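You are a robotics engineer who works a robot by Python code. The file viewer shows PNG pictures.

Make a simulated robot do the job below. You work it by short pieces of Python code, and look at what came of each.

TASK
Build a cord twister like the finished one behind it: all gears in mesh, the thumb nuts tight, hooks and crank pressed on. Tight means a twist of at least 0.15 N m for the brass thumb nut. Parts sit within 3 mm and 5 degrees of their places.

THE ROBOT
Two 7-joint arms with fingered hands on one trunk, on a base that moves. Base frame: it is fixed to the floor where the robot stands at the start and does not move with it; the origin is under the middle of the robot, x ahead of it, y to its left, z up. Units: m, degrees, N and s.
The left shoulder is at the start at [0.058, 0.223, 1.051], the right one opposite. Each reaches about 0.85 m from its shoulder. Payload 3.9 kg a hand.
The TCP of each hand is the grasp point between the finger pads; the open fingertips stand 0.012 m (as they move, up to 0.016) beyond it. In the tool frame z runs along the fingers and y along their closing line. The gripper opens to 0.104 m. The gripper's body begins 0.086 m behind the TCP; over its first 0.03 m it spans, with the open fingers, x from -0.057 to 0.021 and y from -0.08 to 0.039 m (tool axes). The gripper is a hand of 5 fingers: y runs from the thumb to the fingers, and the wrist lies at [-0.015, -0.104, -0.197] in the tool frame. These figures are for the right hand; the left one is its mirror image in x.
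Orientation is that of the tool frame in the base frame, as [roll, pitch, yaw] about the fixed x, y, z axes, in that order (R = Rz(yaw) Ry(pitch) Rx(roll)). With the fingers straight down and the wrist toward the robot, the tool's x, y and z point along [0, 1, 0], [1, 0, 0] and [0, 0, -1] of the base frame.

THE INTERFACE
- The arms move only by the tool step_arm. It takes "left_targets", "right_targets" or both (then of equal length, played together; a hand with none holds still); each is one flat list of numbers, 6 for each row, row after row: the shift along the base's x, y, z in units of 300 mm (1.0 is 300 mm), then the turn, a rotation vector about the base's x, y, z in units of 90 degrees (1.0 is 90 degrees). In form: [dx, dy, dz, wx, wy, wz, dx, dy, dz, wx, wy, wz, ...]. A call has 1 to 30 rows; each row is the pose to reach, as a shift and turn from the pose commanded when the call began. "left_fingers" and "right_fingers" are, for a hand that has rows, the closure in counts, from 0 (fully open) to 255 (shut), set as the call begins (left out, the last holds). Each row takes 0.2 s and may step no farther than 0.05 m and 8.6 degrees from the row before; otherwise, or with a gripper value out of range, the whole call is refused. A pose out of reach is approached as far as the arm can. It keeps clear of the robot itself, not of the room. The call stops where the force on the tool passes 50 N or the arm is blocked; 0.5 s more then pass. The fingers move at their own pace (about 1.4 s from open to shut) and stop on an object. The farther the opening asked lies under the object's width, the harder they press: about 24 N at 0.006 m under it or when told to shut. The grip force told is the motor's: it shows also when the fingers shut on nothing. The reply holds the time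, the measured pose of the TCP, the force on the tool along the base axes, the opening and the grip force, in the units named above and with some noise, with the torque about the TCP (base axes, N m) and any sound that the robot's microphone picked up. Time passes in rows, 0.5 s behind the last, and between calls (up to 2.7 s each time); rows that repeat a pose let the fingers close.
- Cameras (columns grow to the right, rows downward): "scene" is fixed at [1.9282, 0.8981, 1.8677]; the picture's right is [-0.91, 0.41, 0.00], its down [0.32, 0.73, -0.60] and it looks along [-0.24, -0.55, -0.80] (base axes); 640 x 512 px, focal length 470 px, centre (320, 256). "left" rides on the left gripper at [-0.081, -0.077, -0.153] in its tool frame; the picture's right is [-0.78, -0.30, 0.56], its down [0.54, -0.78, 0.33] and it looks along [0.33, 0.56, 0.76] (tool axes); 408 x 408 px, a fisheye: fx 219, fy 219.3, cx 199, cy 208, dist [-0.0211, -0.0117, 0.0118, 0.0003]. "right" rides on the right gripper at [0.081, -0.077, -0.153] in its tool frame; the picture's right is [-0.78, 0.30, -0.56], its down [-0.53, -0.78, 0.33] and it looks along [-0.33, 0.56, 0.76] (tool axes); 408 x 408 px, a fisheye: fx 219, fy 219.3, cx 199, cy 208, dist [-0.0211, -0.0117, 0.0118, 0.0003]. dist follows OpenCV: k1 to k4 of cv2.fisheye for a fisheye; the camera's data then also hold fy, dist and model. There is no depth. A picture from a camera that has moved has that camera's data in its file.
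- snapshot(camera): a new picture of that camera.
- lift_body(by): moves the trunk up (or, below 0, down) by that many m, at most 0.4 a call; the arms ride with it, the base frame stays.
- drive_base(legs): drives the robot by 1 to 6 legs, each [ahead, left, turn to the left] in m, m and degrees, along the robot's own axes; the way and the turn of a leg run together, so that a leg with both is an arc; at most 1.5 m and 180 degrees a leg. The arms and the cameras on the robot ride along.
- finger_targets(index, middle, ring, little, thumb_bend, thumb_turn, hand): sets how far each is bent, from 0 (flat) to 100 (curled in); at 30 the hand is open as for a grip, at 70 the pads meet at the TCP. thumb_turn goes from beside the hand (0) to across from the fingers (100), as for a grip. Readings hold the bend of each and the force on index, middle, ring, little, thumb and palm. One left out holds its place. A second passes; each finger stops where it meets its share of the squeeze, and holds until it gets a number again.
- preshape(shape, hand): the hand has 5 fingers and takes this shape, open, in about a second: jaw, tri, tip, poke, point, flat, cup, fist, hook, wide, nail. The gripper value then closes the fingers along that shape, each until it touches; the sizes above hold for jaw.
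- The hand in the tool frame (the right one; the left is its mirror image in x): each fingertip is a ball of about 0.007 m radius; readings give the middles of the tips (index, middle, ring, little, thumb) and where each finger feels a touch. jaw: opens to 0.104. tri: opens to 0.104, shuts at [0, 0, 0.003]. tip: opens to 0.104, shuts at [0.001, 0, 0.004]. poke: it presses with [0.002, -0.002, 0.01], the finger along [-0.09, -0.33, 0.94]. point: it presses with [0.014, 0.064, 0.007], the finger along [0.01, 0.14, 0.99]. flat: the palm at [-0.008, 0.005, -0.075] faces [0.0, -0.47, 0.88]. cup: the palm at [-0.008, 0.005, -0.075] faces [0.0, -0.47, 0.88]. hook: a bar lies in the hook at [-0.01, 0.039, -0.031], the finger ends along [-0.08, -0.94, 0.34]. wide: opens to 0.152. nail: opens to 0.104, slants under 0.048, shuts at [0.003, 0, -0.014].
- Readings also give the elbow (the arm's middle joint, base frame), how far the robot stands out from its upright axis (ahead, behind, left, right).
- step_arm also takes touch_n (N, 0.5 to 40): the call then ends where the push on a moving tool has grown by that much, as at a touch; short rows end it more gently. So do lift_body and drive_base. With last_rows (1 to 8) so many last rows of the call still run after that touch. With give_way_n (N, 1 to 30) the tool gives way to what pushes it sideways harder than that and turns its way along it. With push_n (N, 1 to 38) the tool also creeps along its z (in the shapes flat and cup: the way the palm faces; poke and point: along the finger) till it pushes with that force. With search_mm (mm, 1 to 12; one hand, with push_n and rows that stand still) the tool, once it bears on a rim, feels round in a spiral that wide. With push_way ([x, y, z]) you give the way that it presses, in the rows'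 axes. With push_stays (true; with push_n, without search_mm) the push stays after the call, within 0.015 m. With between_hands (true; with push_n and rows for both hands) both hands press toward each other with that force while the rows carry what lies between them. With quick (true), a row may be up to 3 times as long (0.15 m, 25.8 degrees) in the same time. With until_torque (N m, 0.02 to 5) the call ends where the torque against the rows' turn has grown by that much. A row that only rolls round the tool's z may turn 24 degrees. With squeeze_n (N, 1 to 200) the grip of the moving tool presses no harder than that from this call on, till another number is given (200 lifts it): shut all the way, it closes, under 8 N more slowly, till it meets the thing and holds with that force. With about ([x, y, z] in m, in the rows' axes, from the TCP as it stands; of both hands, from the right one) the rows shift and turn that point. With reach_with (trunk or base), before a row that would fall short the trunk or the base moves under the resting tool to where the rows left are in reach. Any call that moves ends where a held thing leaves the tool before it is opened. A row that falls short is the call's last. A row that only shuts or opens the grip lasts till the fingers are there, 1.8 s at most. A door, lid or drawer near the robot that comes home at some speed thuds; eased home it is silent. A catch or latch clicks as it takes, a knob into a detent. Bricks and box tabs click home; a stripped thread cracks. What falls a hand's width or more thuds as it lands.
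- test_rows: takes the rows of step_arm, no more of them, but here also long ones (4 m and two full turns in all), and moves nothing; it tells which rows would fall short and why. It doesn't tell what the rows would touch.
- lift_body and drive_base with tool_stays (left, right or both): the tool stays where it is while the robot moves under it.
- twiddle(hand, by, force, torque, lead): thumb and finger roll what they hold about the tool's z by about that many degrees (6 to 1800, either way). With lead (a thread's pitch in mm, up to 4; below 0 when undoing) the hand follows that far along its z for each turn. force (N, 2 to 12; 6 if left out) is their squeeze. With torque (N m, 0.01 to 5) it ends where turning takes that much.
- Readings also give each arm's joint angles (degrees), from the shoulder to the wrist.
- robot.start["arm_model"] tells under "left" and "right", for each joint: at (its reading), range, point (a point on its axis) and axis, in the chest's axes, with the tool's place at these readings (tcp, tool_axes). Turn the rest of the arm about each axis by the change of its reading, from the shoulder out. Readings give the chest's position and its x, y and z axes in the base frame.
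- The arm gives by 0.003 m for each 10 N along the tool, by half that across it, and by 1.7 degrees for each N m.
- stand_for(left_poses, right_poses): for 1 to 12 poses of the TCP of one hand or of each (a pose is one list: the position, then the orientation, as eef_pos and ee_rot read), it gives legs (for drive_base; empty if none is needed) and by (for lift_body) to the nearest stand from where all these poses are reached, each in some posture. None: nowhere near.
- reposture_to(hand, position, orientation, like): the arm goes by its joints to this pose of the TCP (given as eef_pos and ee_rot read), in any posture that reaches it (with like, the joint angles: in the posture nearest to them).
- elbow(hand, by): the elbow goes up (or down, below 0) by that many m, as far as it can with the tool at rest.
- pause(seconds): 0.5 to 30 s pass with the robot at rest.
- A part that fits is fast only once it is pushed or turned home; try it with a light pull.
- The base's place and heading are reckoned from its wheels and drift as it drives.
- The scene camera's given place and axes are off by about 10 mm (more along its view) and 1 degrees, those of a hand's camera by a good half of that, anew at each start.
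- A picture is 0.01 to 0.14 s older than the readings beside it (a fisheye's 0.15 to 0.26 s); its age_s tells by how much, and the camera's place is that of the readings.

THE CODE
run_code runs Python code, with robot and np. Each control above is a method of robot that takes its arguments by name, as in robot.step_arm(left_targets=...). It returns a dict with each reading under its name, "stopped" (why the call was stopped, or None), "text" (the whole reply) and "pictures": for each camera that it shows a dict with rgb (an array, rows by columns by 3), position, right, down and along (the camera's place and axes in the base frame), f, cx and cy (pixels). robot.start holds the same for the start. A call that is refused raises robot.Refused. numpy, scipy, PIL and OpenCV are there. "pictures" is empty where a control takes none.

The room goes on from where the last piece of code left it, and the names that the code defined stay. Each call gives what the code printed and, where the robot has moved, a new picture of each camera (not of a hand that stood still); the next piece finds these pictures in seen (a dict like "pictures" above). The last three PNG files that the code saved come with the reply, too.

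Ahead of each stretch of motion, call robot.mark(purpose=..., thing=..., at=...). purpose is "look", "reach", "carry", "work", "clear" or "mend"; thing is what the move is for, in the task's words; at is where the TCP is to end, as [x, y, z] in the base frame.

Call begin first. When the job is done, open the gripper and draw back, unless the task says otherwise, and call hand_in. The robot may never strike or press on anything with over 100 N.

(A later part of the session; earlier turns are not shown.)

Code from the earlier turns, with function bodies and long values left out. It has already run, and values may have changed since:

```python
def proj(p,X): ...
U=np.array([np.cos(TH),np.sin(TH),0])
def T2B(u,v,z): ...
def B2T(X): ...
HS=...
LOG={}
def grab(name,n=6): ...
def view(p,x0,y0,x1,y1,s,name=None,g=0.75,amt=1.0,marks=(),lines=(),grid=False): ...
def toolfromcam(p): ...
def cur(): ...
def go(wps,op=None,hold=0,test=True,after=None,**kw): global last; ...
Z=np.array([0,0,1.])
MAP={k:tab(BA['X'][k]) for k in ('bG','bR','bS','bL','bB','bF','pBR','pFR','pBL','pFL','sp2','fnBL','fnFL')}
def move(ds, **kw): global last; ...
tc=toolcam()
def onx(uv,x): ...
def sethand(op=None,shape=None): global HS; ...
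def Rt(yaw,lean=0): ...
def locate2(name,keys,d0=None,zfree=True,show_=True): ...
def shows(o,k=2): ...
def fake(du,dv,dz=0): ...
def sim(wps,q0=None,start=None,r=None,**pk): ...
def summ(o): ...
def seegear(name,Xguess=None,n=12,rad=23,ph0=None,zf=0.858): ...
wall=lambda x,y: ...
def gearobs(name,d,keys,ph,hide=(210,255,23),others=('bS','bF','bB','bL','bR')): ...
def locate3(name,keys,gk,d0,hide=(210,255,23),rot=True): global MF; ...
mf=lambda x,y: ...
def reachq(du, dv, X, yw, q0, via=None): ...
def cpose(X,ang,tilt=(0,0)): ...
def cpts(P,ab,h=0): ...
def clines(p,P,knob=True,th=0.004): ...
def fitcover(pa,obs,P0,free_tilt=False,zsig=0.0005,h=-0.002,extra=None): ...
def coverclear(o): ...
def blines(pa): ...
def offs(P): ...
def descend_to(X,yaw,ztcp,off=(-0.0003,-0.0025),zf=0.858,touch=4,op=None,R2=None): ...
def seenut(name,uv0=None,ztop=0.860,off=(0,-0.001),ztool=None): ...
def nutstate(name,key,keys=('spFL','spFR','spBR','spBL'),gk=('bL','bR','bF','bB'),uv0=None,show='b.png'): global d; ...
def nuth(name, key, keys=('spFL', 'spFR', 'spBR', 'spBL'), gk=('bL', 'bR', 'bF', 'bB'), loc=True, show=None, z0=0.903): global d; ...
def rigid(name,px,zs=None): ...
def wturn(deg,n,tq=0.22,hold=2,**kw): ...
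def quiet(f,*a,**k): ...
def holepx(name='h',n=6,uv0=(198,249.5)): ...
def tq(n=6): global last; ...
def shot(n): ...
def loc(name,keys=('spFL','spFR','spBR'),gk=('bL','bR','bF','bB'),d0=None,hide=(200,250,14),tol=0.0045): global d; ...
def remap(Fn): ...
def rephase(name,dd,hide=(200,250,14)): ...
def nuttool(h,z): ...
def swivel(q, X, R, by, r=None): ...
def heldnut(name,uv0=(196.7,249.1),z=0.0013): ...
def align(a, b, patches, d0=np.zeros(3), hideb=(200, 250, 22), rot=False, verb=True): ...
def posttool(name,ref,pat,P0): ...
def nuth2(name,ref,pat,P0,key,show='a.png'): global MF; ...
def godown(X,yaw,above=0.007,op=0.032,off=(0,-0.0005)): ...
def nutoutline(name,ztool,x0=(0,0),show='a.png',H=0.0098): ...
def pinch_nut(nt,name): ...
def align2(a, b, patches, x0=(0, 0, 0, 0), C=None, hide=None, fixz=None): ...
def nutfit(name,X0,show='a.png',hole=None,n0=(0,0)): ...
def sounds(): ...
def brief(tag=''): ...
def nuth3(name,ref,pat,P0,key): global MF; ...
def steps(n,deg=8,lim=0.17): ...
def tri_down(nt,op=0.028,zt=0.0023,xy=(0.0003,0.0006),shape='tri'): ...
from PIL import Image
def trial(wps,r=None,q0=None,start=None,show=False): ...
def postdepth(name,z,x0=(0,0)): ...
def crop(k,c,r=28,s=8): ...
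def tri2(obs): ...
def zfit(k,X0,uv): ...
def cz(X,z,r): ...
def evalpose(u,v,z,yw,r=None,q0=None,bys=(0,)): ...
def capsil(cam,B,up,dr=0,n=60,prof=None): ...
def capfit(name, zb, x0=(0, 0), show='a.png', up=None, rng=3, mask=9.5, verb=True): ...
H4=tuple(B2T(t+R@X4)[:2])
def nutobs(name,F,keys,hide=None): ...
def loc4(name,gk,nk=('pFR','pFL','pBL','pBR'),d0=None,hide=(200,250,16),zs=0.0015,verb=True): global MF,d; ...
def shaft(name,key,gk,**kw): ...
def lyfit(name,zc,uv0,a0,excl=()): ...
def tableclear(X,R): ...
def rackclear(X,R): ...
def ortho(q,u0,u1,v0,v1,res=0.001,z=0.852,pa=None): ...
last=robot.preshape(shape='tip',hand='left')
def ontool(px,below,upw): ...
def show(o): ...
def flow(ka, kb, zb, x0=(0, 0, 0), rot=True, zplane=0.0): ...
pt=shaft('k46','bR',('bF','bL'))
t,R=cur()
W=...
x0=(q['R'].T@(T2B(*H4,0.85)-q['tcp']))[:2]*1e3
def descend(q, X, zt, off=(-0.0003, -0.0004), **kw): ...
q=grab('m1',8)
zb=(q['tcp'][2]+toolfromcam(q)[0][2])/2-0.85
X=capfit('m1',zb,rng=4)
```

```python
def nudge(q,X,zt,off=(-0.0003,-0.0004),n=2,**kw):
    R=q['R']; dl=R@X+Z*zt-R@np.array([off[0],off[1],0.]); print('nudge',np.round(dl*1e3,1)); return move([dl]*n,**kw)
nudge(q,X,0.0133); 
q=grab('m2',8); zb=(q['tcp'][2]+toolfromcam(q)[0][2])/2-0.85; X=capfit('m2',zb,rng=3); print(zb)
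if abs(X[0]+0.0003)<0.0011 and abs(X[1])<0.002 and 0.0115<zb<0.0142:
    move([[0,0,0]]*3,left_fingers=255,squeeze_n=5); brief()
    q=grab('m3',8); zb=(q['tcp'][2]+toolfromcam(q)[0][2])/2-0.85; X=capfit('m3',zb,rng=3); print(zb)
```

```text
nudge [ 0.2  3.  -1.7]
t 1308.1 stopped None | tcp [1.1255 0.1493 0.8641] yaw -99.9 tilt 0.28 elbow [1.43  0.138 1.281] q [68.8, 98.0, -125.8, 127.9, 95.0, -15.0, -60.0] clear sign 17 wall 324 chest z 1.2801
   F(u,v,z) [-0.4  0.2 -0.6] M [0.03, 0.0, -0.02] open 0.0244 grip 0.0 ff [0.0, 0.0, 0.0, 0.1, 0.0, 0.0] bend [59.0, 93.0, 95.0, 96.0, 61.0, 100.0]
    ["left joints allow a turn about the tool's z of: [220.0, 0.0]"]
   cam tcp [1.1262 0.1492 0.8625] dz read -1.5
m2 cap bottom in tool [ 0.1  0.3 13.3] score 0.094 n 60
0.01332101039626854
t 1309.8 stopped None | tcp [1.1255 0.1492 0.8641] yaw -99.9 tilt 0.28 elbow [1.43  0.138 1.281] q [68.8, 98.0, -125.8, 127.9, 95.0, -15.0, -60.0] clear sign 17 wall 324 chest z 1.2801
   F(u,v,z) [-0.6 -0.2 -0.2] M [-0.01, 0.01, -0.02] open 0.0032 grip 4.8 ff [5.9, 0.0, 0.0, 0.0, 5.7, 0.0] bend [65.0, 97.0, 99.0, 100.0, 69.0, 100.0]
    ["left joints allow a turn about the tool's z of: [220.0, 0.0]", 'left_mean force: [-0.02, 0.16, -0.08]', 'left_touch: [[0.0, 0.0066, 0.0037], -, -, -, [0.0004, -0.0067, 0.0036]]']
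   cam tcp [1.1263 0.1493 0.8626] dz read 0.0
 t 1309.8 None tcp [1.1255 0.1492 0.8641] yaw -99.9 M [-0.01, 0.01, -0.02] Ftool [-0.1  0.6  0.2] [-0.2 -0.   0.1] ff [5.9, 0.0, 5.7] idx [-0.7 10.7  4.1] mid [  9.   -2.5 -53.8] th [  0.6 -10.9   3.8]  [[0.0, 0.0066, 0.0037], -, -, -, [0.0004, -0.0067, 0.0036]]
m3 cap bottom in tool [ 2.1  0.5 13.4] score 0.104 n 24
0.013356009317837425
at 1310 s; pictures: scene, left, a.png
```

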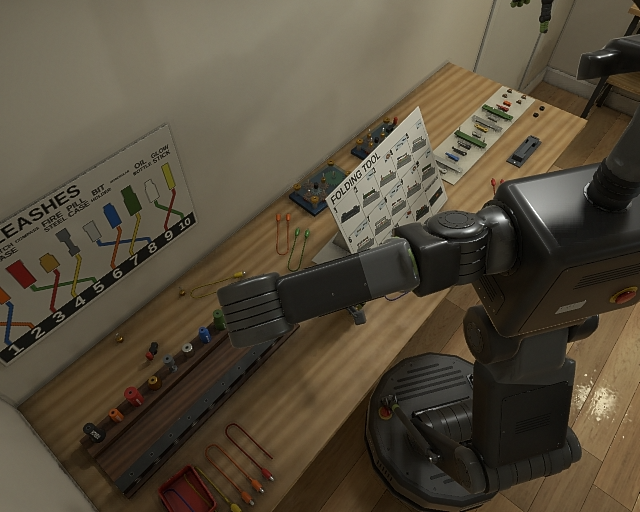

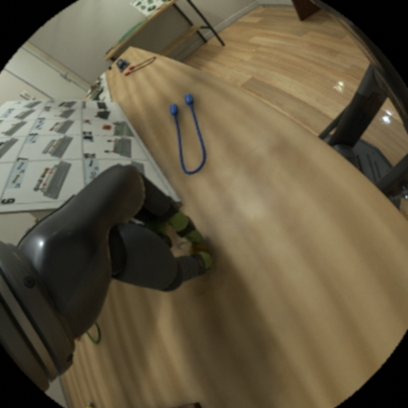

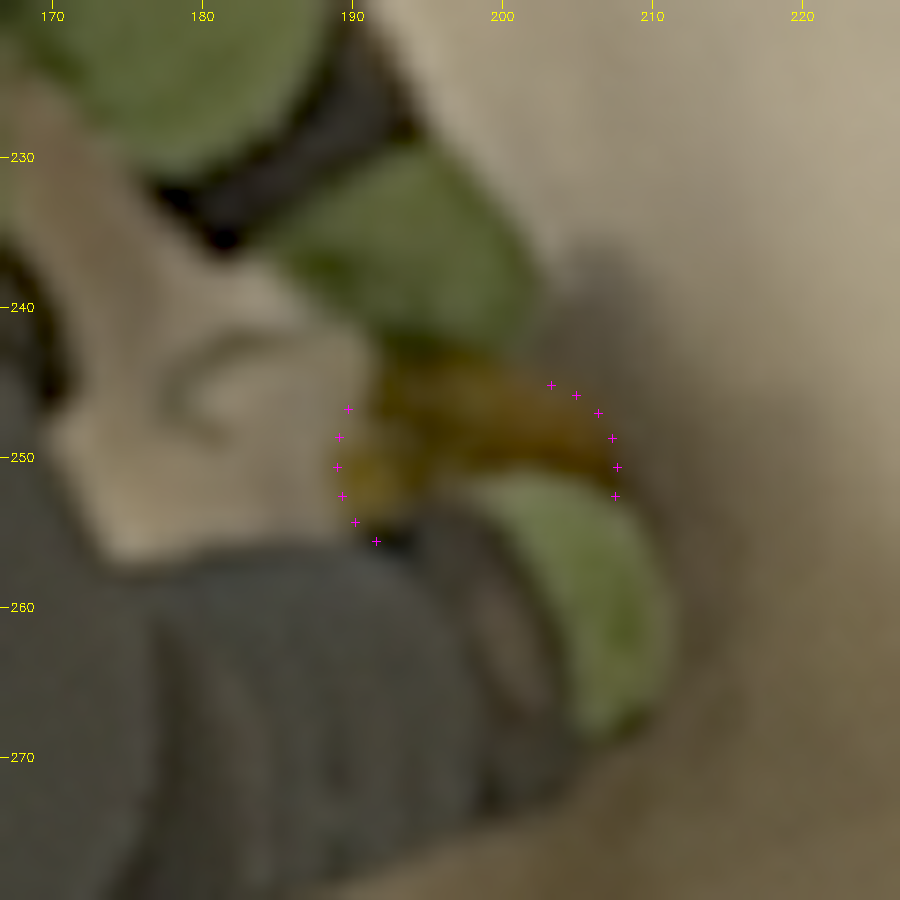

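```python
POS={k:B2T(MF(MAP[k]))[:2] for k in ('bG','bR','bS','bL','bF','bB','pFR','pFL','pBL','pBR')}; print({k:np.round(v,4).tolist() for k,v in POS.items()})
def partclear(X,R,hooks=('bR',),skip=None,crank=False):
    H=HS.copy(); H[:,0]*=-1; P=X+H[:,:3]@R.T; Tt=np.array([B2T(p) for p in P]); out={}
    for k,c in POS.items():
        if k==skip: continue
        r,top=(0.006,0.904) if k=='bS' else (0.0105,0.9012) if k[0]=='p' else (0.0062,0.925) if k in hooks else (0.003,0.9015)
        dr=np.maximum(np.linalg.norm(Tt[:,:2]-c,axis=1)-r,0); dz=np.maximum(Tt[:,2]-top,0); out[k]=(np.hypot(dr,dz)-H[:,3]).min()
    out['cover']=(Tt[:,2]-H[:,3]).min()-0.8907
    return {k:round(v*1e3,1) for k,v in sorted(out.items(),key=lambda kv:kv[1])[:3]}
def place_eval(key,yw,ln,hooks,ops=(0.006,0.02)):
    X=T2B(*POS[key],0.906); R_=Rt(yw,ln); s=''
    for op in ops: sethand(op); s+=' op%.0f %s'%(op*1e3,partclear(X,R_,hooks,key))
    W=[(T2B(1.135,0.155,0.925),Rt(-100)),(T2B(1.225,0.22,0.975),Rt(-100)),(T2B(1.205,0.385,0.98),Rt(-88)),(T2B(1.05,0.46,0.98),Rt(-60,ln/2)),(X+Z*0.045,R_),(X,R_)]
    o=sim(W); print(key,yw,ln,summ(o[-5:]),s)
for yw in (-20,-40,-55): place_eval('bL',yw,0,('bR',))
for yw in (-40,-60,-85):
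    for ln in (0,-14): place_eval('bF',yw,ln,('bR','bL'))
for yw in (-22,-40,-60,-85):
    for ln in (0,10): place_eval('bB',yw,ln,('bR','bL','bF'))
sethand(0.006)
```

```text
{'bG': [0.8136, 0.4714], 'bR': [0.859, 0.4742], 'bS': [0.8891, 0.4761], 'bL': [0.9196, 0.478], 'bF': [0.8912, 0.4458], 'bB': [0.8872, 0.5065], 'pFR': [0.7896, 0.4337], 'pFL': [0.9333, 0.4428], 'pBL': [0.9288, 0.5146], 'pBR': [0.7851, 0.5056]}
bL -20 0 sign 27 wall 33 self 298 err 0.000 lim 43 endq [  76   52 -102   87   43  -49   74]  op6 {'cover': np.float64(3.8), 'pFL': np.float64(7.9), 'pBL': np.float64(11.9)} op20 {'pFL': np.float64(1.0), 'cover': np.float64(3.8), 'pBL': np.float64(7.5)}
bL -40 0 sign 33 wall 24 self 307 err 0.000 lim 42 endq [  78   55 -105   84   56  -35   46]  op6 {'cover': np.float64(3.8), 'pFL': np.float64(8.7), 'bS': np.float64(10.6)} op20 {'pFL': np.float64(2.7), 'cover': np.float64(3.8), 'bB': np.float64(10.3)}
bL -55 0 sign 37 wall 19 self 310 err 0.000 lim 41 endq [  79   55 -106   79   80  -28   12]  op6 {'cover': np.float64(3.8), 'bS': np.float64(6.5), 'pFL': np.float64(10.4)} op20 {'cover': np.float64(3.8), 'pFL': np.float64(6.0), 'bS': np.float64(6.1)}
bF -40 0 sign 4 wall 45 self 296 err 0.000 lim 42 endq [  77   53 -103   89   49  -39   55]  op6 {'cover': np.float64(3.8), 'bR': np.float64(4.9), 'bL': np.float64(6.2)} op20 {'bR': np.float64(1.7), 'cover': np.float64(3.8), 'bS': np.float64(5.9)}
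bF -40 -14 sign 32 wall 34 self 308 err 0.000 lim 36 endq [  81   55 -111   84   73  -23   43]  op6 {'bL': np.float64(-3.0), 'cover': np.float64(3.9), 'bR': np.float64(6.5)} op20 {'bL': np.float64(-3.0), 'bR': np.float64(3.2), 'cover': np.float64(3.9)}
bF -60 0 sign 10 wall 43 self 305 err 0.000 lim 41 endq [  79   53 -106   83   76  -28   15]  op6 {'cover': np.float64(3.8), 'bR': np.float64(9.4), 'bS': np.float64(12.6)} op20 {'cover': np.float64(3.8), 'bR': np.float64(5.2), 'pFL': np.float64(8.3)}
bF -60 -14 sign 46 wall 30 self 305 err 0.000 lim 43 endq [  76   53 -103   73  115  -30  -17]  op6 {'cover': np.float64(3.9), 'bL': np.float64(4.6), 'bR': np.float64(6.6)} op20 {'bR': np.float64(3.4), 'cover': np.float64(3.9), 'bL': np.float64(4.6)}
bF -85 0 sign 31 wall 41 self 301 err 0.000 lim 46 endq [ 74  51 -97  72 114 -38 -45]  op6 {'cover': np.float64(3.8), 'bR': np.float64(10.3), 'pFL': np.float64(12.3)} op20 {'cover': np.float64(3.8), 'pFL': np.float64(5.3), 'bR': np.float64(10.3)}
bF -85 -14 sign 53 wall 6 self 287 err 0.000 lim 32 endq [ 72  45 -95  54 132 -53 -56]  op6 {'cover': np.float64(3.9), 'bR': np.float64(6.3), 'bL': np.float64(9.3)} op20 {'cover': np.float64(3.9), 'pFL': np.float64(5.4), 'bR': np.float64(6.3)}
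bB -22 0 sign 38 wall 4 self 291 err 0.000 lim 43 endq [  77   45 -103   76   49  -46   67]  op6 {'cover': np.float64(3.8), 'bS': np.float64(5.9), 'bL': np.float64(12.4)} op20 {'bS': np.float64(0.1), 'cover': np.float64(3.8), 'bL': np.float64(7.9)}
bB -22 10 sign 30 wall 9 self 282 err 0.000 lim 46 endq [  76   41 -101   75   44  -56   65]  op6 {'cover': np.float64(3.8), 'bS': np.float64(6.1), 'bL': np.float64(14.3)} op20 {'bS': np.float64(0.4), 'cover': np.float64(3.8), 'bL': np.float64(10.1)}
bB -40 0 sign 46 wall -4 self 296 err 0.000 lim 42 endq [  79   47 -105   73   65  -33   39]  op6 {'cover': np.float64(3.8), 'bS': np.float64(8.1), 'bL': np.float64(9.4)} op20 {'bL': np.float64(2.7), 'cover': np.float64(3.8), 'bS': np.float64(4.8)}
bB -40 10 sign 29 wall 6 self 291 err 0.000 lim 45 endq [  77   46 -102   76   49  -43   46]  op6 {'cover': np.float64(3.8), 'bS': np.float64(8.5), 'bL': np.float64(10.2)} op20 {'bL': np.float64(3.8), 'cover': np.float64(3.8), 'bS': np.float64(5.2)}
bB -60 0 sign 50 wall -10 self 294 err 0.000 lim 44 endq [  77   47 -102   65   97  -30  -10]  op6 {'cover': np.float64(3.8), 'bL': np.float64(9.6), 'bS': np.float64(11.6)} op20 {'bL': np.float64(3.2), 'cover': np.float64(3.8), 'bS': np.float64(10.9)}
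bB -60 10 sign 32 wall 3 self 296 err 0.000 lim 44 endq [  78   48 -103   73   70  -30   11]  op6 {'cover': np.float64(3.8), 'bL': np.float64(8.9), 'bS': np.float64(12.1)} op20 {'bL': np.float64(2.2), 'cover': np.float64(3.8), 'bS': np.float64(11.5)}
bB -85 0 sign 48 wall -11 self 281 err 0.000 lim 42 endq [ 72  42 -92  48 122 -47 -60]  op6 {'cover': np.float64(3.8), 'pBL': np.float64(13.0), 'bR': np.float64(14.7)} op20 {'cover': np.float64(3.8), 'pBL': np.float64(6.7), 'bL': np.float64(11.9)}
bB -85 10 sign 40 wall 5 self 292 err 0.000 lim 46 endq [ 73  47 -94  62 109 -35 -51]  op6 {'cover': np.float64(3.8), 'bR': np.float64(9.4), 'bL': np.float64(12.7)} op20 {'cover': np.float64(3.8), 'pBL': np.float64(6.4), 'bL': np.float64(9.4)}
at 1310 s; pictures: none, as the robot has not moved
```

```python
t,R=cur(); Xs=T2B(*POS['bL'],0.937); Rp=Rt(-46); Xs=Xs-Rp@np.array([0.002,0.0003,0])
W=[(T2B(1.14,0.152,0.92),Rt(-100)),(T2B(1.225,0.22,0.975),Rt(-100)),(T2B(1.205,0.385,0.98),Rt(-88)),(T2B(1.05,0.46,0.98),Rt(-60)),(Xs+Z*0.025+U*0.02,Rp),(Xs,Rp)]
o=sim(W,step=0.036); print(len(o),summ(o))
robot.mark(purpose='carry',thing='hook',at=[float(x) for x in Xs-Z*0.031])
go(W,step=0.036,hold=1); brief()
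q=grab('m4',8); pt=shaft('m4','bL',('bF','bR')); X=capfit('m4',0.013,x0=(1.5,0),rng=2,show=None)
view(q,170,215,250,295,11,'a.png',g=0.65,amt=1.2,grid=True,marks=[proj(tc,pt)]+list(capsil(tc,X,np.array([0,0,-1.]))[::3]))
```

```text
20 sign 23 wall 24 self 156 err 0.000 lim 12 endq [  82   57 -105   86   66  -35   33]
t 1315.3 stopped None | tcp [0.918  0.4776 0.9379] yaw -46.4 tilt 0.22 elbow [1.256 0.278 1.249] q [81.7, 57.7, -103.7, 86.8, 66.3, -35.4, 32.5] clear sign 38 wall 22 chest z 1.2774
   F(u,v,z) [-0.4 -0.1 -1. ] M [0.02, 0.04, -0.03] open 0.003 grip 5.4 ff [6.0, 0.0, 0.0, 0.1, 5.8, 0.0] bend [66.0, 99.0, 100.0, 100.0, 69.0, 100.0]
    ["left joints allow a turn about the tool's z of: [10.0, -150.0]", 'left_touch: [[0.0001, 0.0061, 0.0038], -, -, -, [0.0017, -0.0055, 0.0031]]']
   cam tcp [0.9187 0.4763 0.9357] yaw -46.3 z axis [-0.0049 -0.0027 -1.    ]
 t 1315.3 None tcp [0.918  0.4776 0.9379] yaw -46.4 M [0.02, 0.04, -0.03] Ftool [-0.4  0.2  1. ]  ff [6.0, 0.0, 5.8] idx [-0.7 10.7  4.1] mid [  8.3  -2.9 -56.4] th [  0.6 -10.9   3.8]  [[0.0001, 0.0061, 0.0038], -, -, -, [0.0017, -0.0055, 0.0031]]
fit xy [ 0.27 -0.82 10.46] cost 135.6
fit xy [-0.22 -0.58 37.92] cost 123.1
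map shift [-6.96  6.86 -0.2 ] rot -0.93 {'pFR': [0.11, -0.08], 'pFL': [0.22, -0.07], 'pBR': [-0.03, 0.04], 'bF': [-0.66, -0.01], 'bR': [-0.01, 0.17]}
bL top in tool [ 3.2  1.5 34.3] px [212.7 255.3]
m4 cap bottom in tool [ 2.7  0.1 13. ] score 0.124 n 25
at 1315 s; pictures: scene, left, a.png
```

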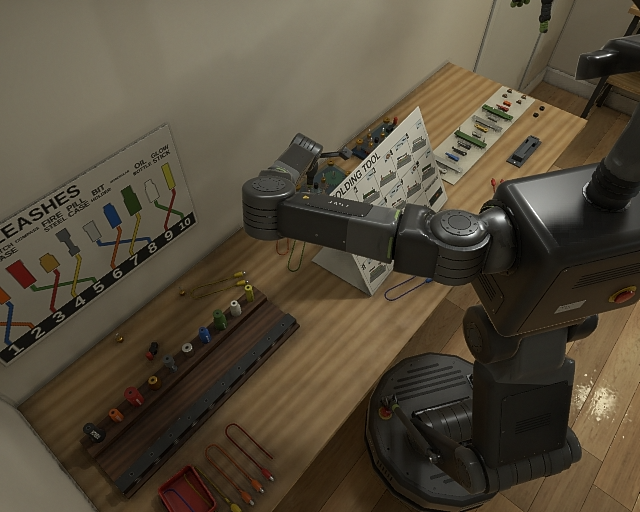

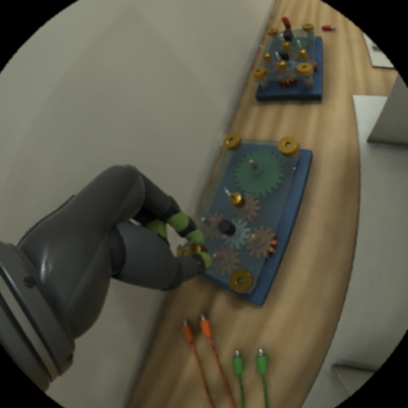

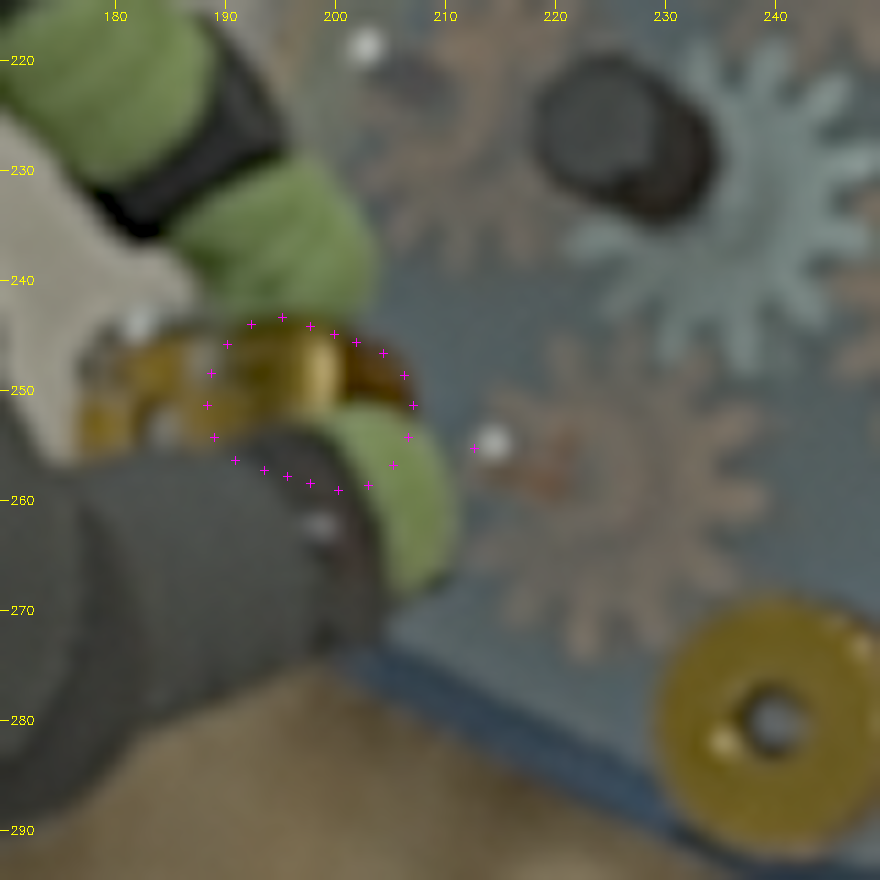

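```python
R=q['R']; lat=R@np.array([0.0002,0.0010,0])
move([lat*a-Z*z_ for a,z_ in ((0.7,0.007),(1,0.0135),(1,0.017),(1,0.017))]); brief()
q=grab('m5',8); pt=shaft('m5','bL',('bF','bR')); X=capfit('m5',0.013,x0=(2,0),rng=2,show=None)
view(q,170,215,250,295,11,'a.png',g=0.65,amt=1.2,grid=True,marks=[proj(tc,pt)]+list(capsil(tc,X,np.array([0,0,-1.]))[::3]))
```

```text
t 1316.2 stopped None | tcp [0.919  0.4774 0.9213] yaw -46.4 tilt 0.22 elbow [1.247 0.278 1.237] q [79.6, 56.8, -103.7, 85.0, 65.4, -33.4, 32.7] clear sign 45 wall 22 chest z 1.2774
   F(u,v,z) [ 0.6 -0.3 -0.9] M [0.01, -0.02, 0.01] open 0.003 grip 5.2 ff [6.0, 0.1, 0.0, 0.0, 5.8, 0.1] bend [66.0, 99.0, 100.0, 100.0, 69.0, 100.0]
    ["left joints allow a turn about the tool's z of: [0.0, -140.0]", 'left_touch: [[0.0001, 0.0055, 0.0041], -, -, -, [0.0007, -0.0057, 0.0027]]']
   cam tcp [0.9183 0.4775 0.9192] dz read -16.6
 t 1316.2 None tcp [0.919  0.4774 0.9213] yaw -46.4 M [0.01, -0.02, 0.01] Ftool [ 0.2 -0.7  0.9]  ff [6.0, 0.1, 5.8] idx [-0.7 10.7  4.1] mid [  8.3  -2.9 -56.4] th [  0.6 -10.9   3.8]  [[0.0001, 0.0055, 0.0041], -, -, -, [0.0007, -0.0057, 0.0027]]
fit xy [ 0.07 -0.48 10.05] cost 160.2
fit xy [-0.1  -0.66 38.66] cost 127.8
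map shift [-7.04  7.21 -2.67] rot -0.89 {'pFR': [0.09, -0.09], 'pFL': [0.26, -0.1], 'pBR': [-0.07, -0.06], 'bF': [-0.44, 0.19], 'bR': [-0.03, 0.05]}
bL top in tool [ 2.6  0.7 20.4] px [205.8 253.4]
m5 cap bottom in tool [ 2.4  0.5 13. ] score 0.118 n 24
at 1316 s; pictures: scene, left, a.png
```

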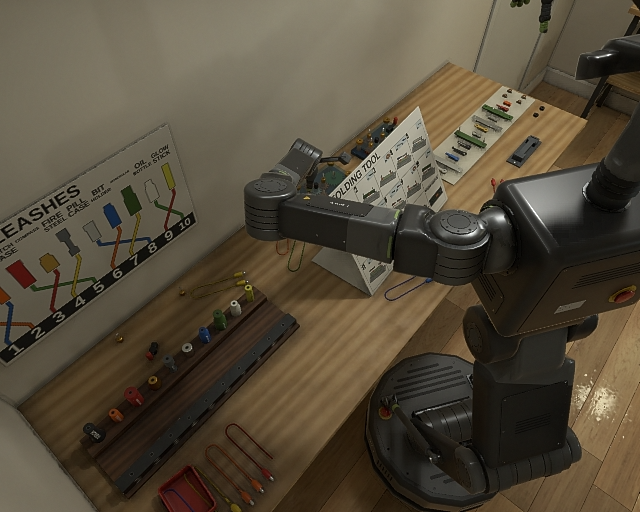

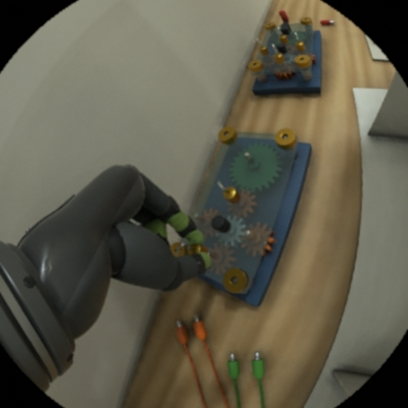

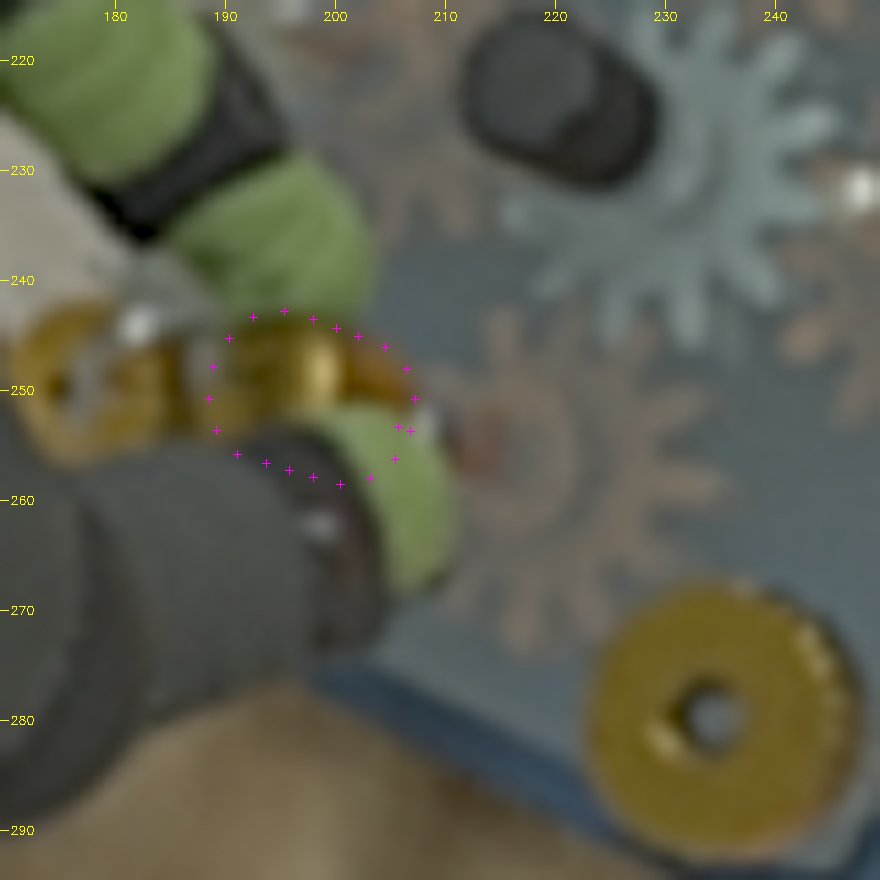

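```python
def snapped(): return 'snap' in last['text']
R=q['R']; lat=R@np.array([-0.0003,0,0])
move([lat-Z*z_ for z_ in (0.003,0.006,0.008,0.010,0.0115,0.0125,0.0135,0.0145,0.0155,0.0165)],touch_n=3); brief()
q=grab('m6',8); pt=shaft('m6','bL',('bF','bR')); X=capfit('m6',0.013,x0=(2,0),rng=2,show=None)
view(q,170,215,250,295,11,'a.png',g=0.65,amt=1.2,grid=True,marks=[proj(tc,pt)])
if snapped():
    robot.mark(purpose='work',thing='hook',at=[float(x) for x in cur()[0]+Z*0.001])
    move([Z*z_ for z_ in (0.0007,0.0014,0.002,0.0025,0.0025)],touch_n=2.5); brief()
```

```text
t 1318.5 stopped None | tcp [0.9165 0.4776 0.906 ] yaw -46.4 tilt 0.14 elbow [1.244 0.28  1.236] q [78.4, 55.5, -104.9, 83.3, 64.1, -31.2, 34.0] clear sign 47 wall 22 chest z 1.2796
   F(u,v,z) [ 0.8 -0.9  1.5] M [0.02, -0.01, 0.0] open 0.0043 grip 2.6 ff [3.8, 0.0, 0.1, 0.0, 3.7, 0.0] bend [66.0, 97.0, 99.0, 100.0, 69.0, 100.0]
    ["left joints allow a turn about the tool's z of: [0.0, -140.0]", 'left_touch: [[0.001, 0.0054, 0.0034], -, -, -, [0.0011, -0.0061, 0.0021]]']
   cam tcp [0.9181 0.4774 0.9043] dz read -15.3
 t 1318.5 None tcp [0.9165 0.4776 0.906 ] yaw -46.4 M [0.02, -0.01, 0.0] Ftool [-0.  -1.2 -1.5]  ff [3.8, 0.0, 3.7] idx [-0.9 11.1  4.5] mid [  8.9  -4.1 -53.1] th [  0.6 -10.9   3.8]  [[0.001, 0.0054, 0.0034], -, -, -, [0.0011, -0.0061, 0.0021]]
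fit xy [ 0.12 -0.27 10.53] cost 168.4
fit xy [ 0.06 -0.75 39.76] cost 110.4
map shift [-6.59  7.04 -0.9 ] rot -0.89 {'pFR': [0.13, -0.05], 'pFL': [0.26, -0.09], 'pBR': [-0.06, 0.04], 'bF': [-0.27, 0.26], 'bR': [-0.09, -0.09]}
bL top in tool [3.  0.  3.7] px [195.4 250.9]
m6 cap bottom in tool [ 3.6  2.3 13. ] score 0.133 n 24
at 1319 s; pictures: scene, left, a.png
```

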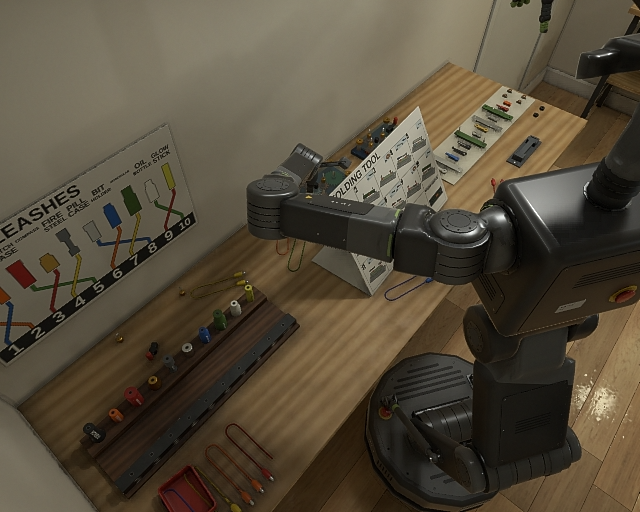

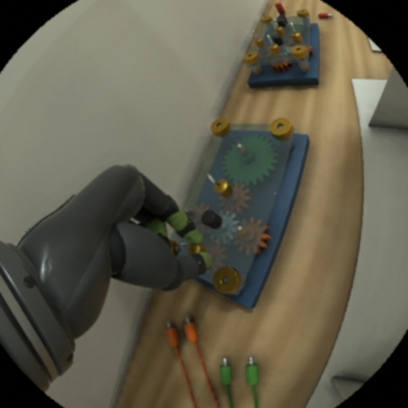

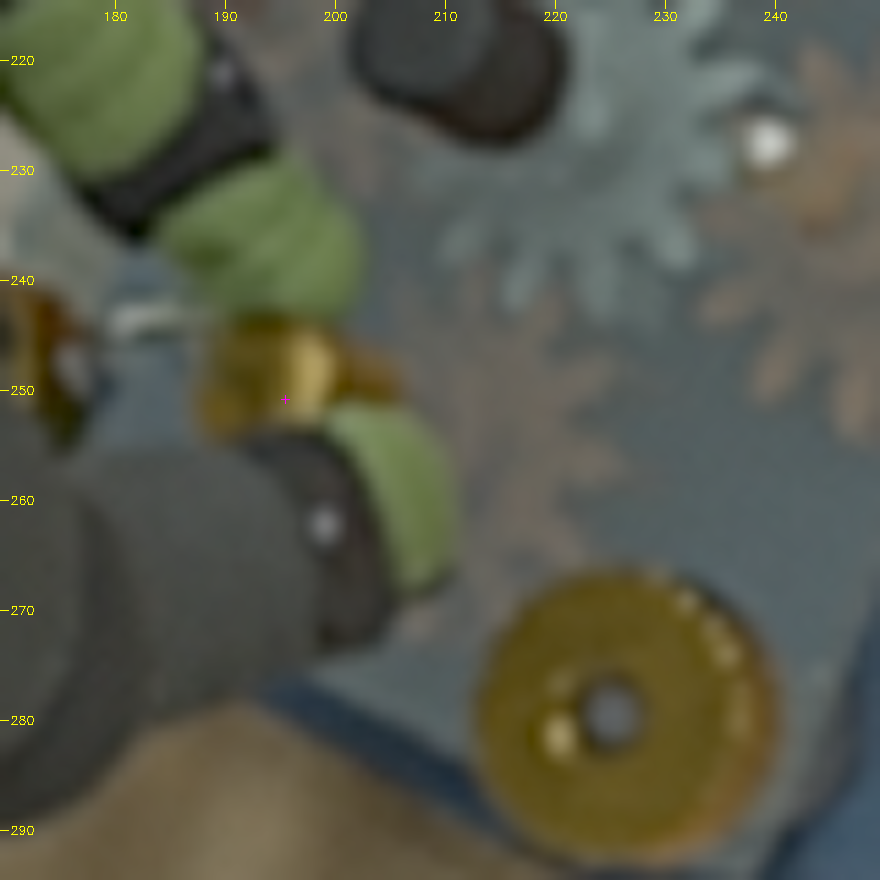

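```python
robot.mark(purpose='work',thing='hook',at=[float(x) for x in cur()[0]-Z*0.0015])
move([-Z*z_ for z_ in (0.0005,0.001,0.0015,0.0015,0.0015)],touch_n=4); brief()
q=grab('m7',8); pt=shaft('m7','bL',('bF','bR')); 
ims=[view(LOG[k],172,228,217,273,12,None,g=0.6,amt=1.3,grid=True) for k in ('m5','m6','m7')]
Image.fromarray(np.hstack(ims)).save('b.png')
```

```text
t 1320.0 stopped None | tcp [0.9157 0.4763 0.9017] yaw -46.5 tilt 0.22 elbow [1.243 0.281 1.231] q [78.0, 55.3, -104.9, 83.0, 64.0, -30.8, 34.1] clear sign 45 wall 23 chest z 1.2796
   F(u,v,z) [-2.2 -1.1 -1.4] M [0.02, -0.02, 0.01] open 0.0035 grip 4.8 ff [2.5, 0.0, 0.1, 0.1, 1.5, 0.0] bend [71.0, 98.0, 100.0, 100.0, 72.0, 100.0]
    ["left joints allow a turn about the tool's z of: [0.0, -140.0]", 'heard: snap', 'left_mean force: [-2.21, 1.02, 0.68]', 'left_touch: [[0.0026, 0.0055, 0.0059], -, -, -, [0.0017, -0.0027, 0.0013]]']
   cam tcp [0.9165 0.4758 0.9015] dz read -4.3
 t 1320.0 None tcp [0.9157 0.4763 0.9017] yaw -46.5 M [0.02, -0.02, 0.01] Ftool [-2.4  0.8  1.4] [-2.4  0.1 -0.7] ff [2.5, 0.0, 1.5] idx [-2.3  4.8  2.9] mid [  8.7  -2.8 -55. ] th [-1.8 -5.1  1.4]  [[0.0026, 0.0055, 0.0059], -, -, -, [0.0017, -0.0027, 0.0013]]
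   !! ['heard: snap']
fit xy [-0.01 -0.38 10.58] cost 179.9
fit xy [-0.09 -0.65 39.03] cost 129.2
map shift [-7.04  6.54 -0.3 ] rot -0.94 {'pFR': [0.16, -0.11], 'pFL': [0.24, -0.18], 'pBR': [-0.1, 0.03], 'bF': [-0.43, 0.34], 'bR': [-0.03, 0.01]}
bL top in tool [4.6 0.  0.2] px [191.7 251. ]
at 1320 s; pictures: scene, left, b.png
```

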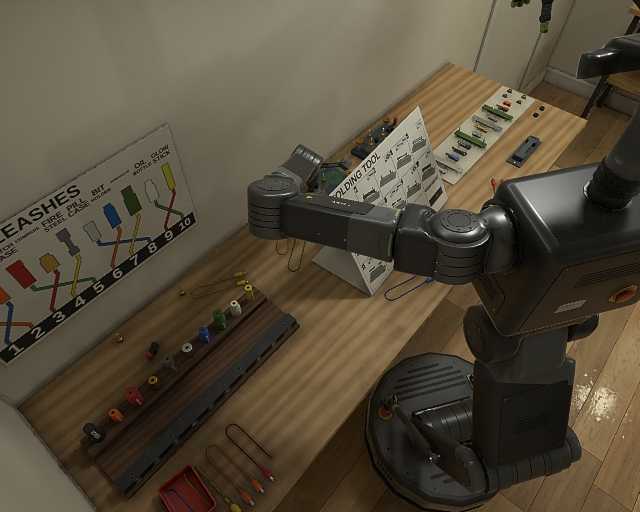

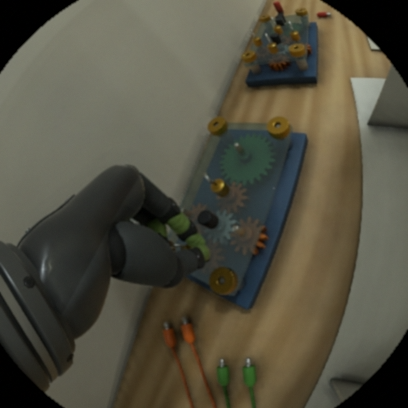

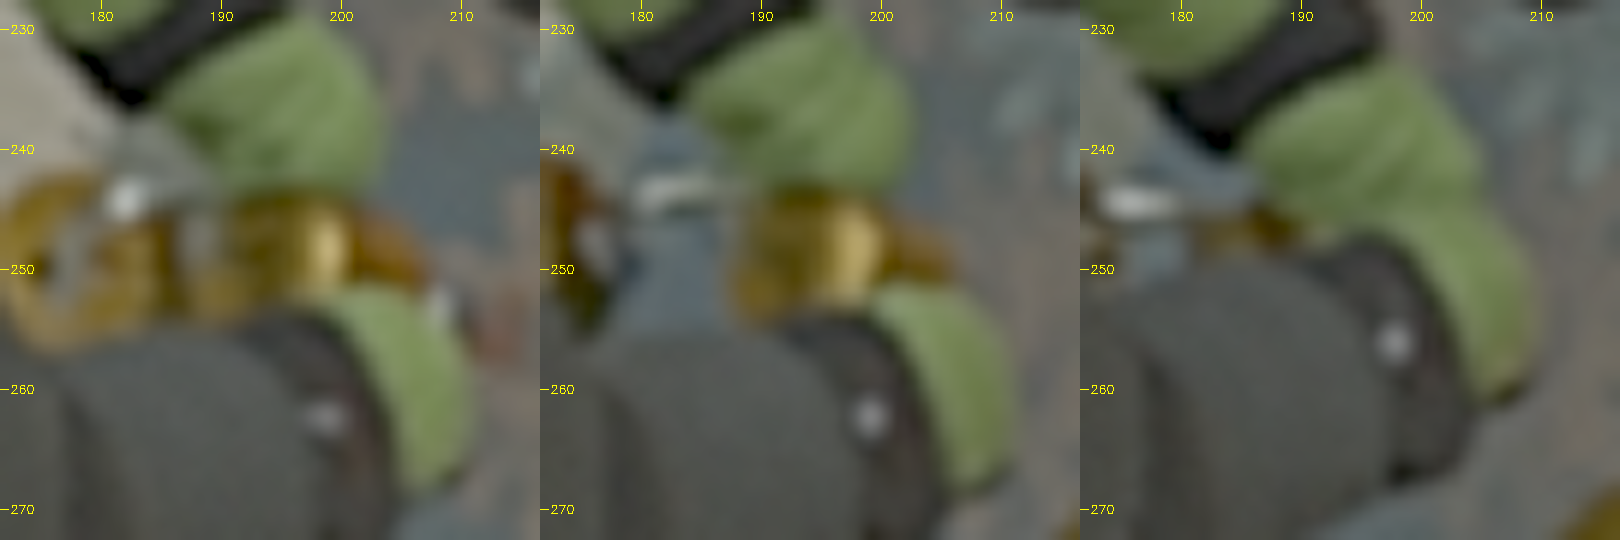

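```python
robot.mark(purpose='mend',thing='hook',at=[float(x) for x in cur()[0]+Z*0.002])
move([Z*0.0005,Z*0.002,Z*0.002],op=0.017); brief(); sethand(0.017)
q=grab('m8',8); pt=shaft('m8','bL',('bF','bR')); X=capfit('m8',pt[2]+0.0079,x0=(3,0),rng=3,show=None)
view(q,165,215,245,295,11,'a.png',g=0.65,amt=1.2,grid=True,marks=[proj(tc,pt)]+list(capsil(tc,X,np.array([0,0,-1.]))[::3]))
```

```text
t 1321.4 stopped None | tcp [0.9175 0.4774 0.9044] yaw -46.4 tilt 0.14 elbow [1.242 0.278 1.232] q [78.1, 55.4, -104.9, 83.2, 63.9, -31.1, 34.2] clear sign 45 wall 22 chest z 1.2796
   F(u,v,z) [-0.7 -0.5 -0.9] M [-0.02, 0.03, 0.0] open 0.0167 grip 0.2 ff [0.1, 0.0, 0.0, 0.0, 0.0, 0.0] bend [63.0, 93.0, 95.0, 96.0, 63.0, 100.0]
    ["left joints allow a turn about the tool's z of: [0.0, -140.0]"]
   cam tcp [0.9182 0.4774 0.9033] dz read 2.7
 t 1321.4 None tcp [0.9175 0.4774 0.9044] yaw -46.4 M [-0.02, 0.03, 0.0] Ftool [-0.8  0.2  0.9]  ff [0.1, 0.0, 0.0] idx [ 0.2 16.6  4.2] mid [  9.1  -3.6 -46.3] th [ -0.2 -17.1   2.3] 
fit xy [ 0.21 -0.34 10.46] cost 177.2
fit xy [-0.12 -0.62 38.58] cost 137.8
map shift [-6.93  7.16  0.53] rot -0.97 {'pFR': [0.12, -0.13], 'pFL': [0.2, -0.14], 'pBR': [-0.04, 0.09], 'bF': [-0.35, 0.16], 'bR': [-0.03, 0.04]}
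bL top in tool [2.8 0.5 1.3] px [193.8 249.7]
m8 cap bottom in tool [2.1 0.4 9.2] score 0.171 n 52
at 1321 s; pictures: scene, left, a.png
```

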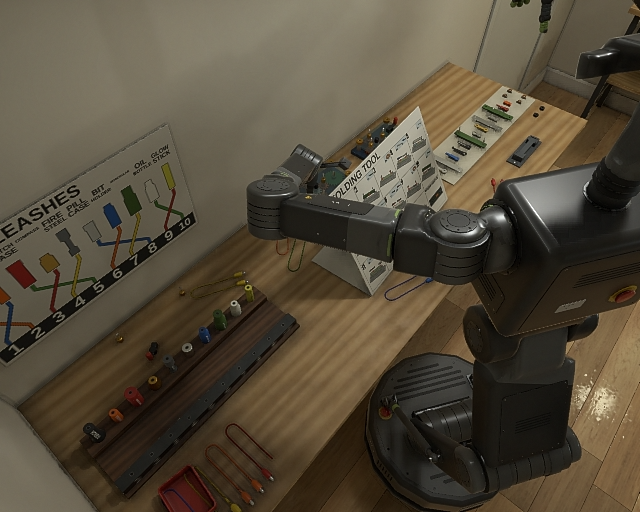

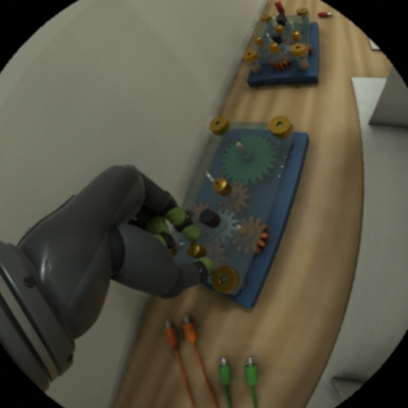

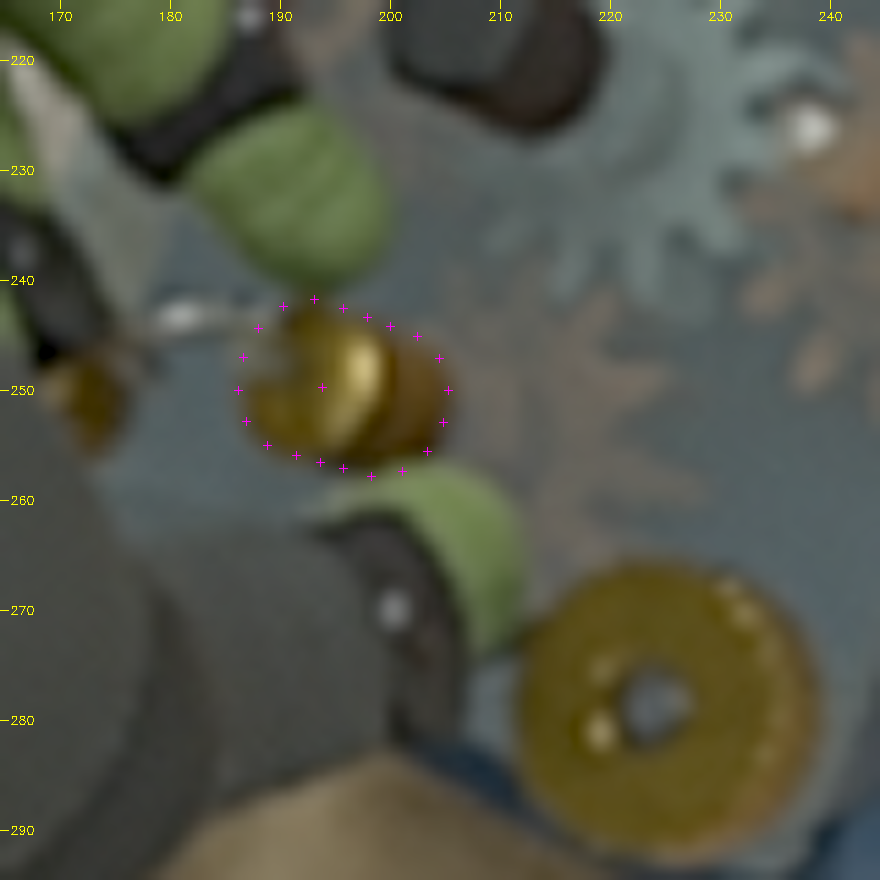

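```python
robot.mark(purpose='work',thing='hook',at=[float(x) for x in cur()[0]+Z*0.003])
nudge(q,X,0.0125,off=(0,0.0))
q=grab('m9',8); pt=shaft('m9','bL',('bF','bR')); X=capfit('m9',pt[2]+0.0079,x0=(0,0),rng=3,show=None)
if abs(X[0])<0.0013 and abs(X[1])<0.002 and 0.011<X[2]<0.0145:
    move([[0,0,0]]*3,left_fingers=255,squeeze_n=5); brief()
    move([Z*z_ for z_ in (0.0007,0.0014,0.002,0.0025,0.0025)],touch_n=2.5); brief()
    q=grab('m10',8); pt=shaft('m10','bL',('bF','bR'))
view(q,165,215,245,295,11,'a.png',g=0.65,amt=1.2,grid=True,marks=[proj(tc,pt)])
```

```text
nudge [ 1.7 -1.2  3.3]
t 1322.0 stopped None | tcp [0.9188 0.4786 0.9074] yaw -46.4 tilt 0.14 elbow [1.245 0.283 1.236] q [78.5, 55.8, -104.8, 83.2, 64.9, -31.4, 33.2] clear sign 49 wall 21 chest z 1.2796
   F(u,v,z) [-0.2  0.3 -0.3] M [0.01, -0.01, -0.03] open 0.0167 grip 0.1 ff [0.0, 0.0, 0.1, 0.1, 0.0, 0.0] bend [63.0, 93.0, 95.0, 96.0, 63.0, 100.0]
    ["left joints allow a turn about the tool's z of: [0.0, -140.0]"]
   cam tcp [0.9199 0.4788 0.9073] dz read 3.0
fit xy [ 0.02 -0.34 10.09] cost 186.4
fit xy [-0.12 -0.49 38.91] cost 123.0
map shift [-5.59  6.7   0.52] rot -0.94 {'pFR': [0.05, -0.03], 'pFL': [0.23, -0.17], 'pBR': [-0.09, -0.07], 'bF': [-0.41, 0.3], 'bR': [0.06, 0.04]}
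bL top in tool [ 1.2 -0.5  5.3] px [198.2 250.8]
m9 cap bottom in tool [ 0.5 -1.1 13.2] score 0.190 n 51
t 1323.5 stopped None | tcp [0.9185 0.4784 0.9073] yaw -46.5 tilt 0.14 elbow [1.245 0.283 1.236] q [78.5, 55.7, -104.8, 83.2, 64.9, -31.4, 33.2] clear sign 49 wall 21 chest z 1.2796
   F(u,v,z) [-0.5  1.1  0.1] M [-0.01, -0.02, 0.03] open 0.0102 grip 4.4 ff [4.8, 0.0, 0.0, 0.0, 4.6, 0.1] bend [67.0, 98.0, 100.0, 100.0, 66.0, 100.0]
    ["left joints allow a turn about the tool's z of: [0.0, -140.0]", 'left_mean force: [-0.07, -0.3, 0.0]', 'left_touch: [[-0.0011, 0.0058, 0.0039], -, -, -, [0.0002, -0.0065, 0.0027]]']
   cam tcp [0.9197 0.4786 0.9072] dz read -0.1
 t 1323.5 None tcp [0.9185 0.4784 0.9073] yaw -46.5 M [-0.01, -0.02, 0.03] Ftool [ 0.4  1.1 -0.1] [ 0.1  0.3 -0. ] ff [4.8, 0.0, 4.6] idx [-0.9 11.6  4.3] mid [  8.3  -3.9 -54.4] th [ -0.4 -12.8   3.6]  [[-0.0011, 0.0058, 0.0039], -, -, -, [0.0002, -0.0065, 0.0027]]
t 1324.7 stopped None | tcp [0.919  0.4791 0.9092] yaw -46.5 tilt 0.22 elbow [1.247 0.281 1.235] q [78.7, 56.0, -104.7, 83.5, 65.0, -31.6, 33.1] clear sign 50 wall 20 chest z 1.2786
   F(u,v,z) [-0.2 -0.1 -2.3] M [0.0, -0.02, 0.03] open 0.0102 grip 5.3 ff [4.6, 0.0, 0.1, 0.0, 4.1, 0.1] bend [66.0, 100.0, 100.0, 100.0, 66.0, 100.0]
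    ["left joints allow a turn about the tool's z of: [0.0, -140.0]", 'left_touch: [[-0.0012, 0.0064, 0.0035], -, -, -, [-0.0003, -0.007, 0.0036]]']
   cam tcp [0.9203 0.478  0.909 ] dz read 1.9
 t 1324.7 None tcp [0.919  0.4791 0.9092] yaw -46.5 M [0.0, -0.02, 0.03] Ftool [-0.2  0.1  2.3]  ff [4.6, 0.0, 4.1] idx [-0.9 11.6  4.3] mid [  8.1  -2.8 -56.8] th [ -0.4 -12.8   3.6]  [[-0.0012, 0.0064, 0.0035], -, -, -, [-0.0003, -0.007, 0.0036]]
fit xy [ 0.02 -0.29  7.05] cost 169.5
fit xy [-0.34 -0.5  37.99] cost 141.9
map shift [-6.61  5.81  0.68] rot -0.92 {'pFR': [0.11, -0.18], 'pFL': [0.18, -0.26], 'pBR': [-0.04, 0.04], 'bF': [-0.35, 0.22], 'bR': [-0.01, 0.16]}
bL top in tool [0.2 0.4 6.8] px [199.8 249.7]
at 1325 s; pictures: scene, left, a.png
```

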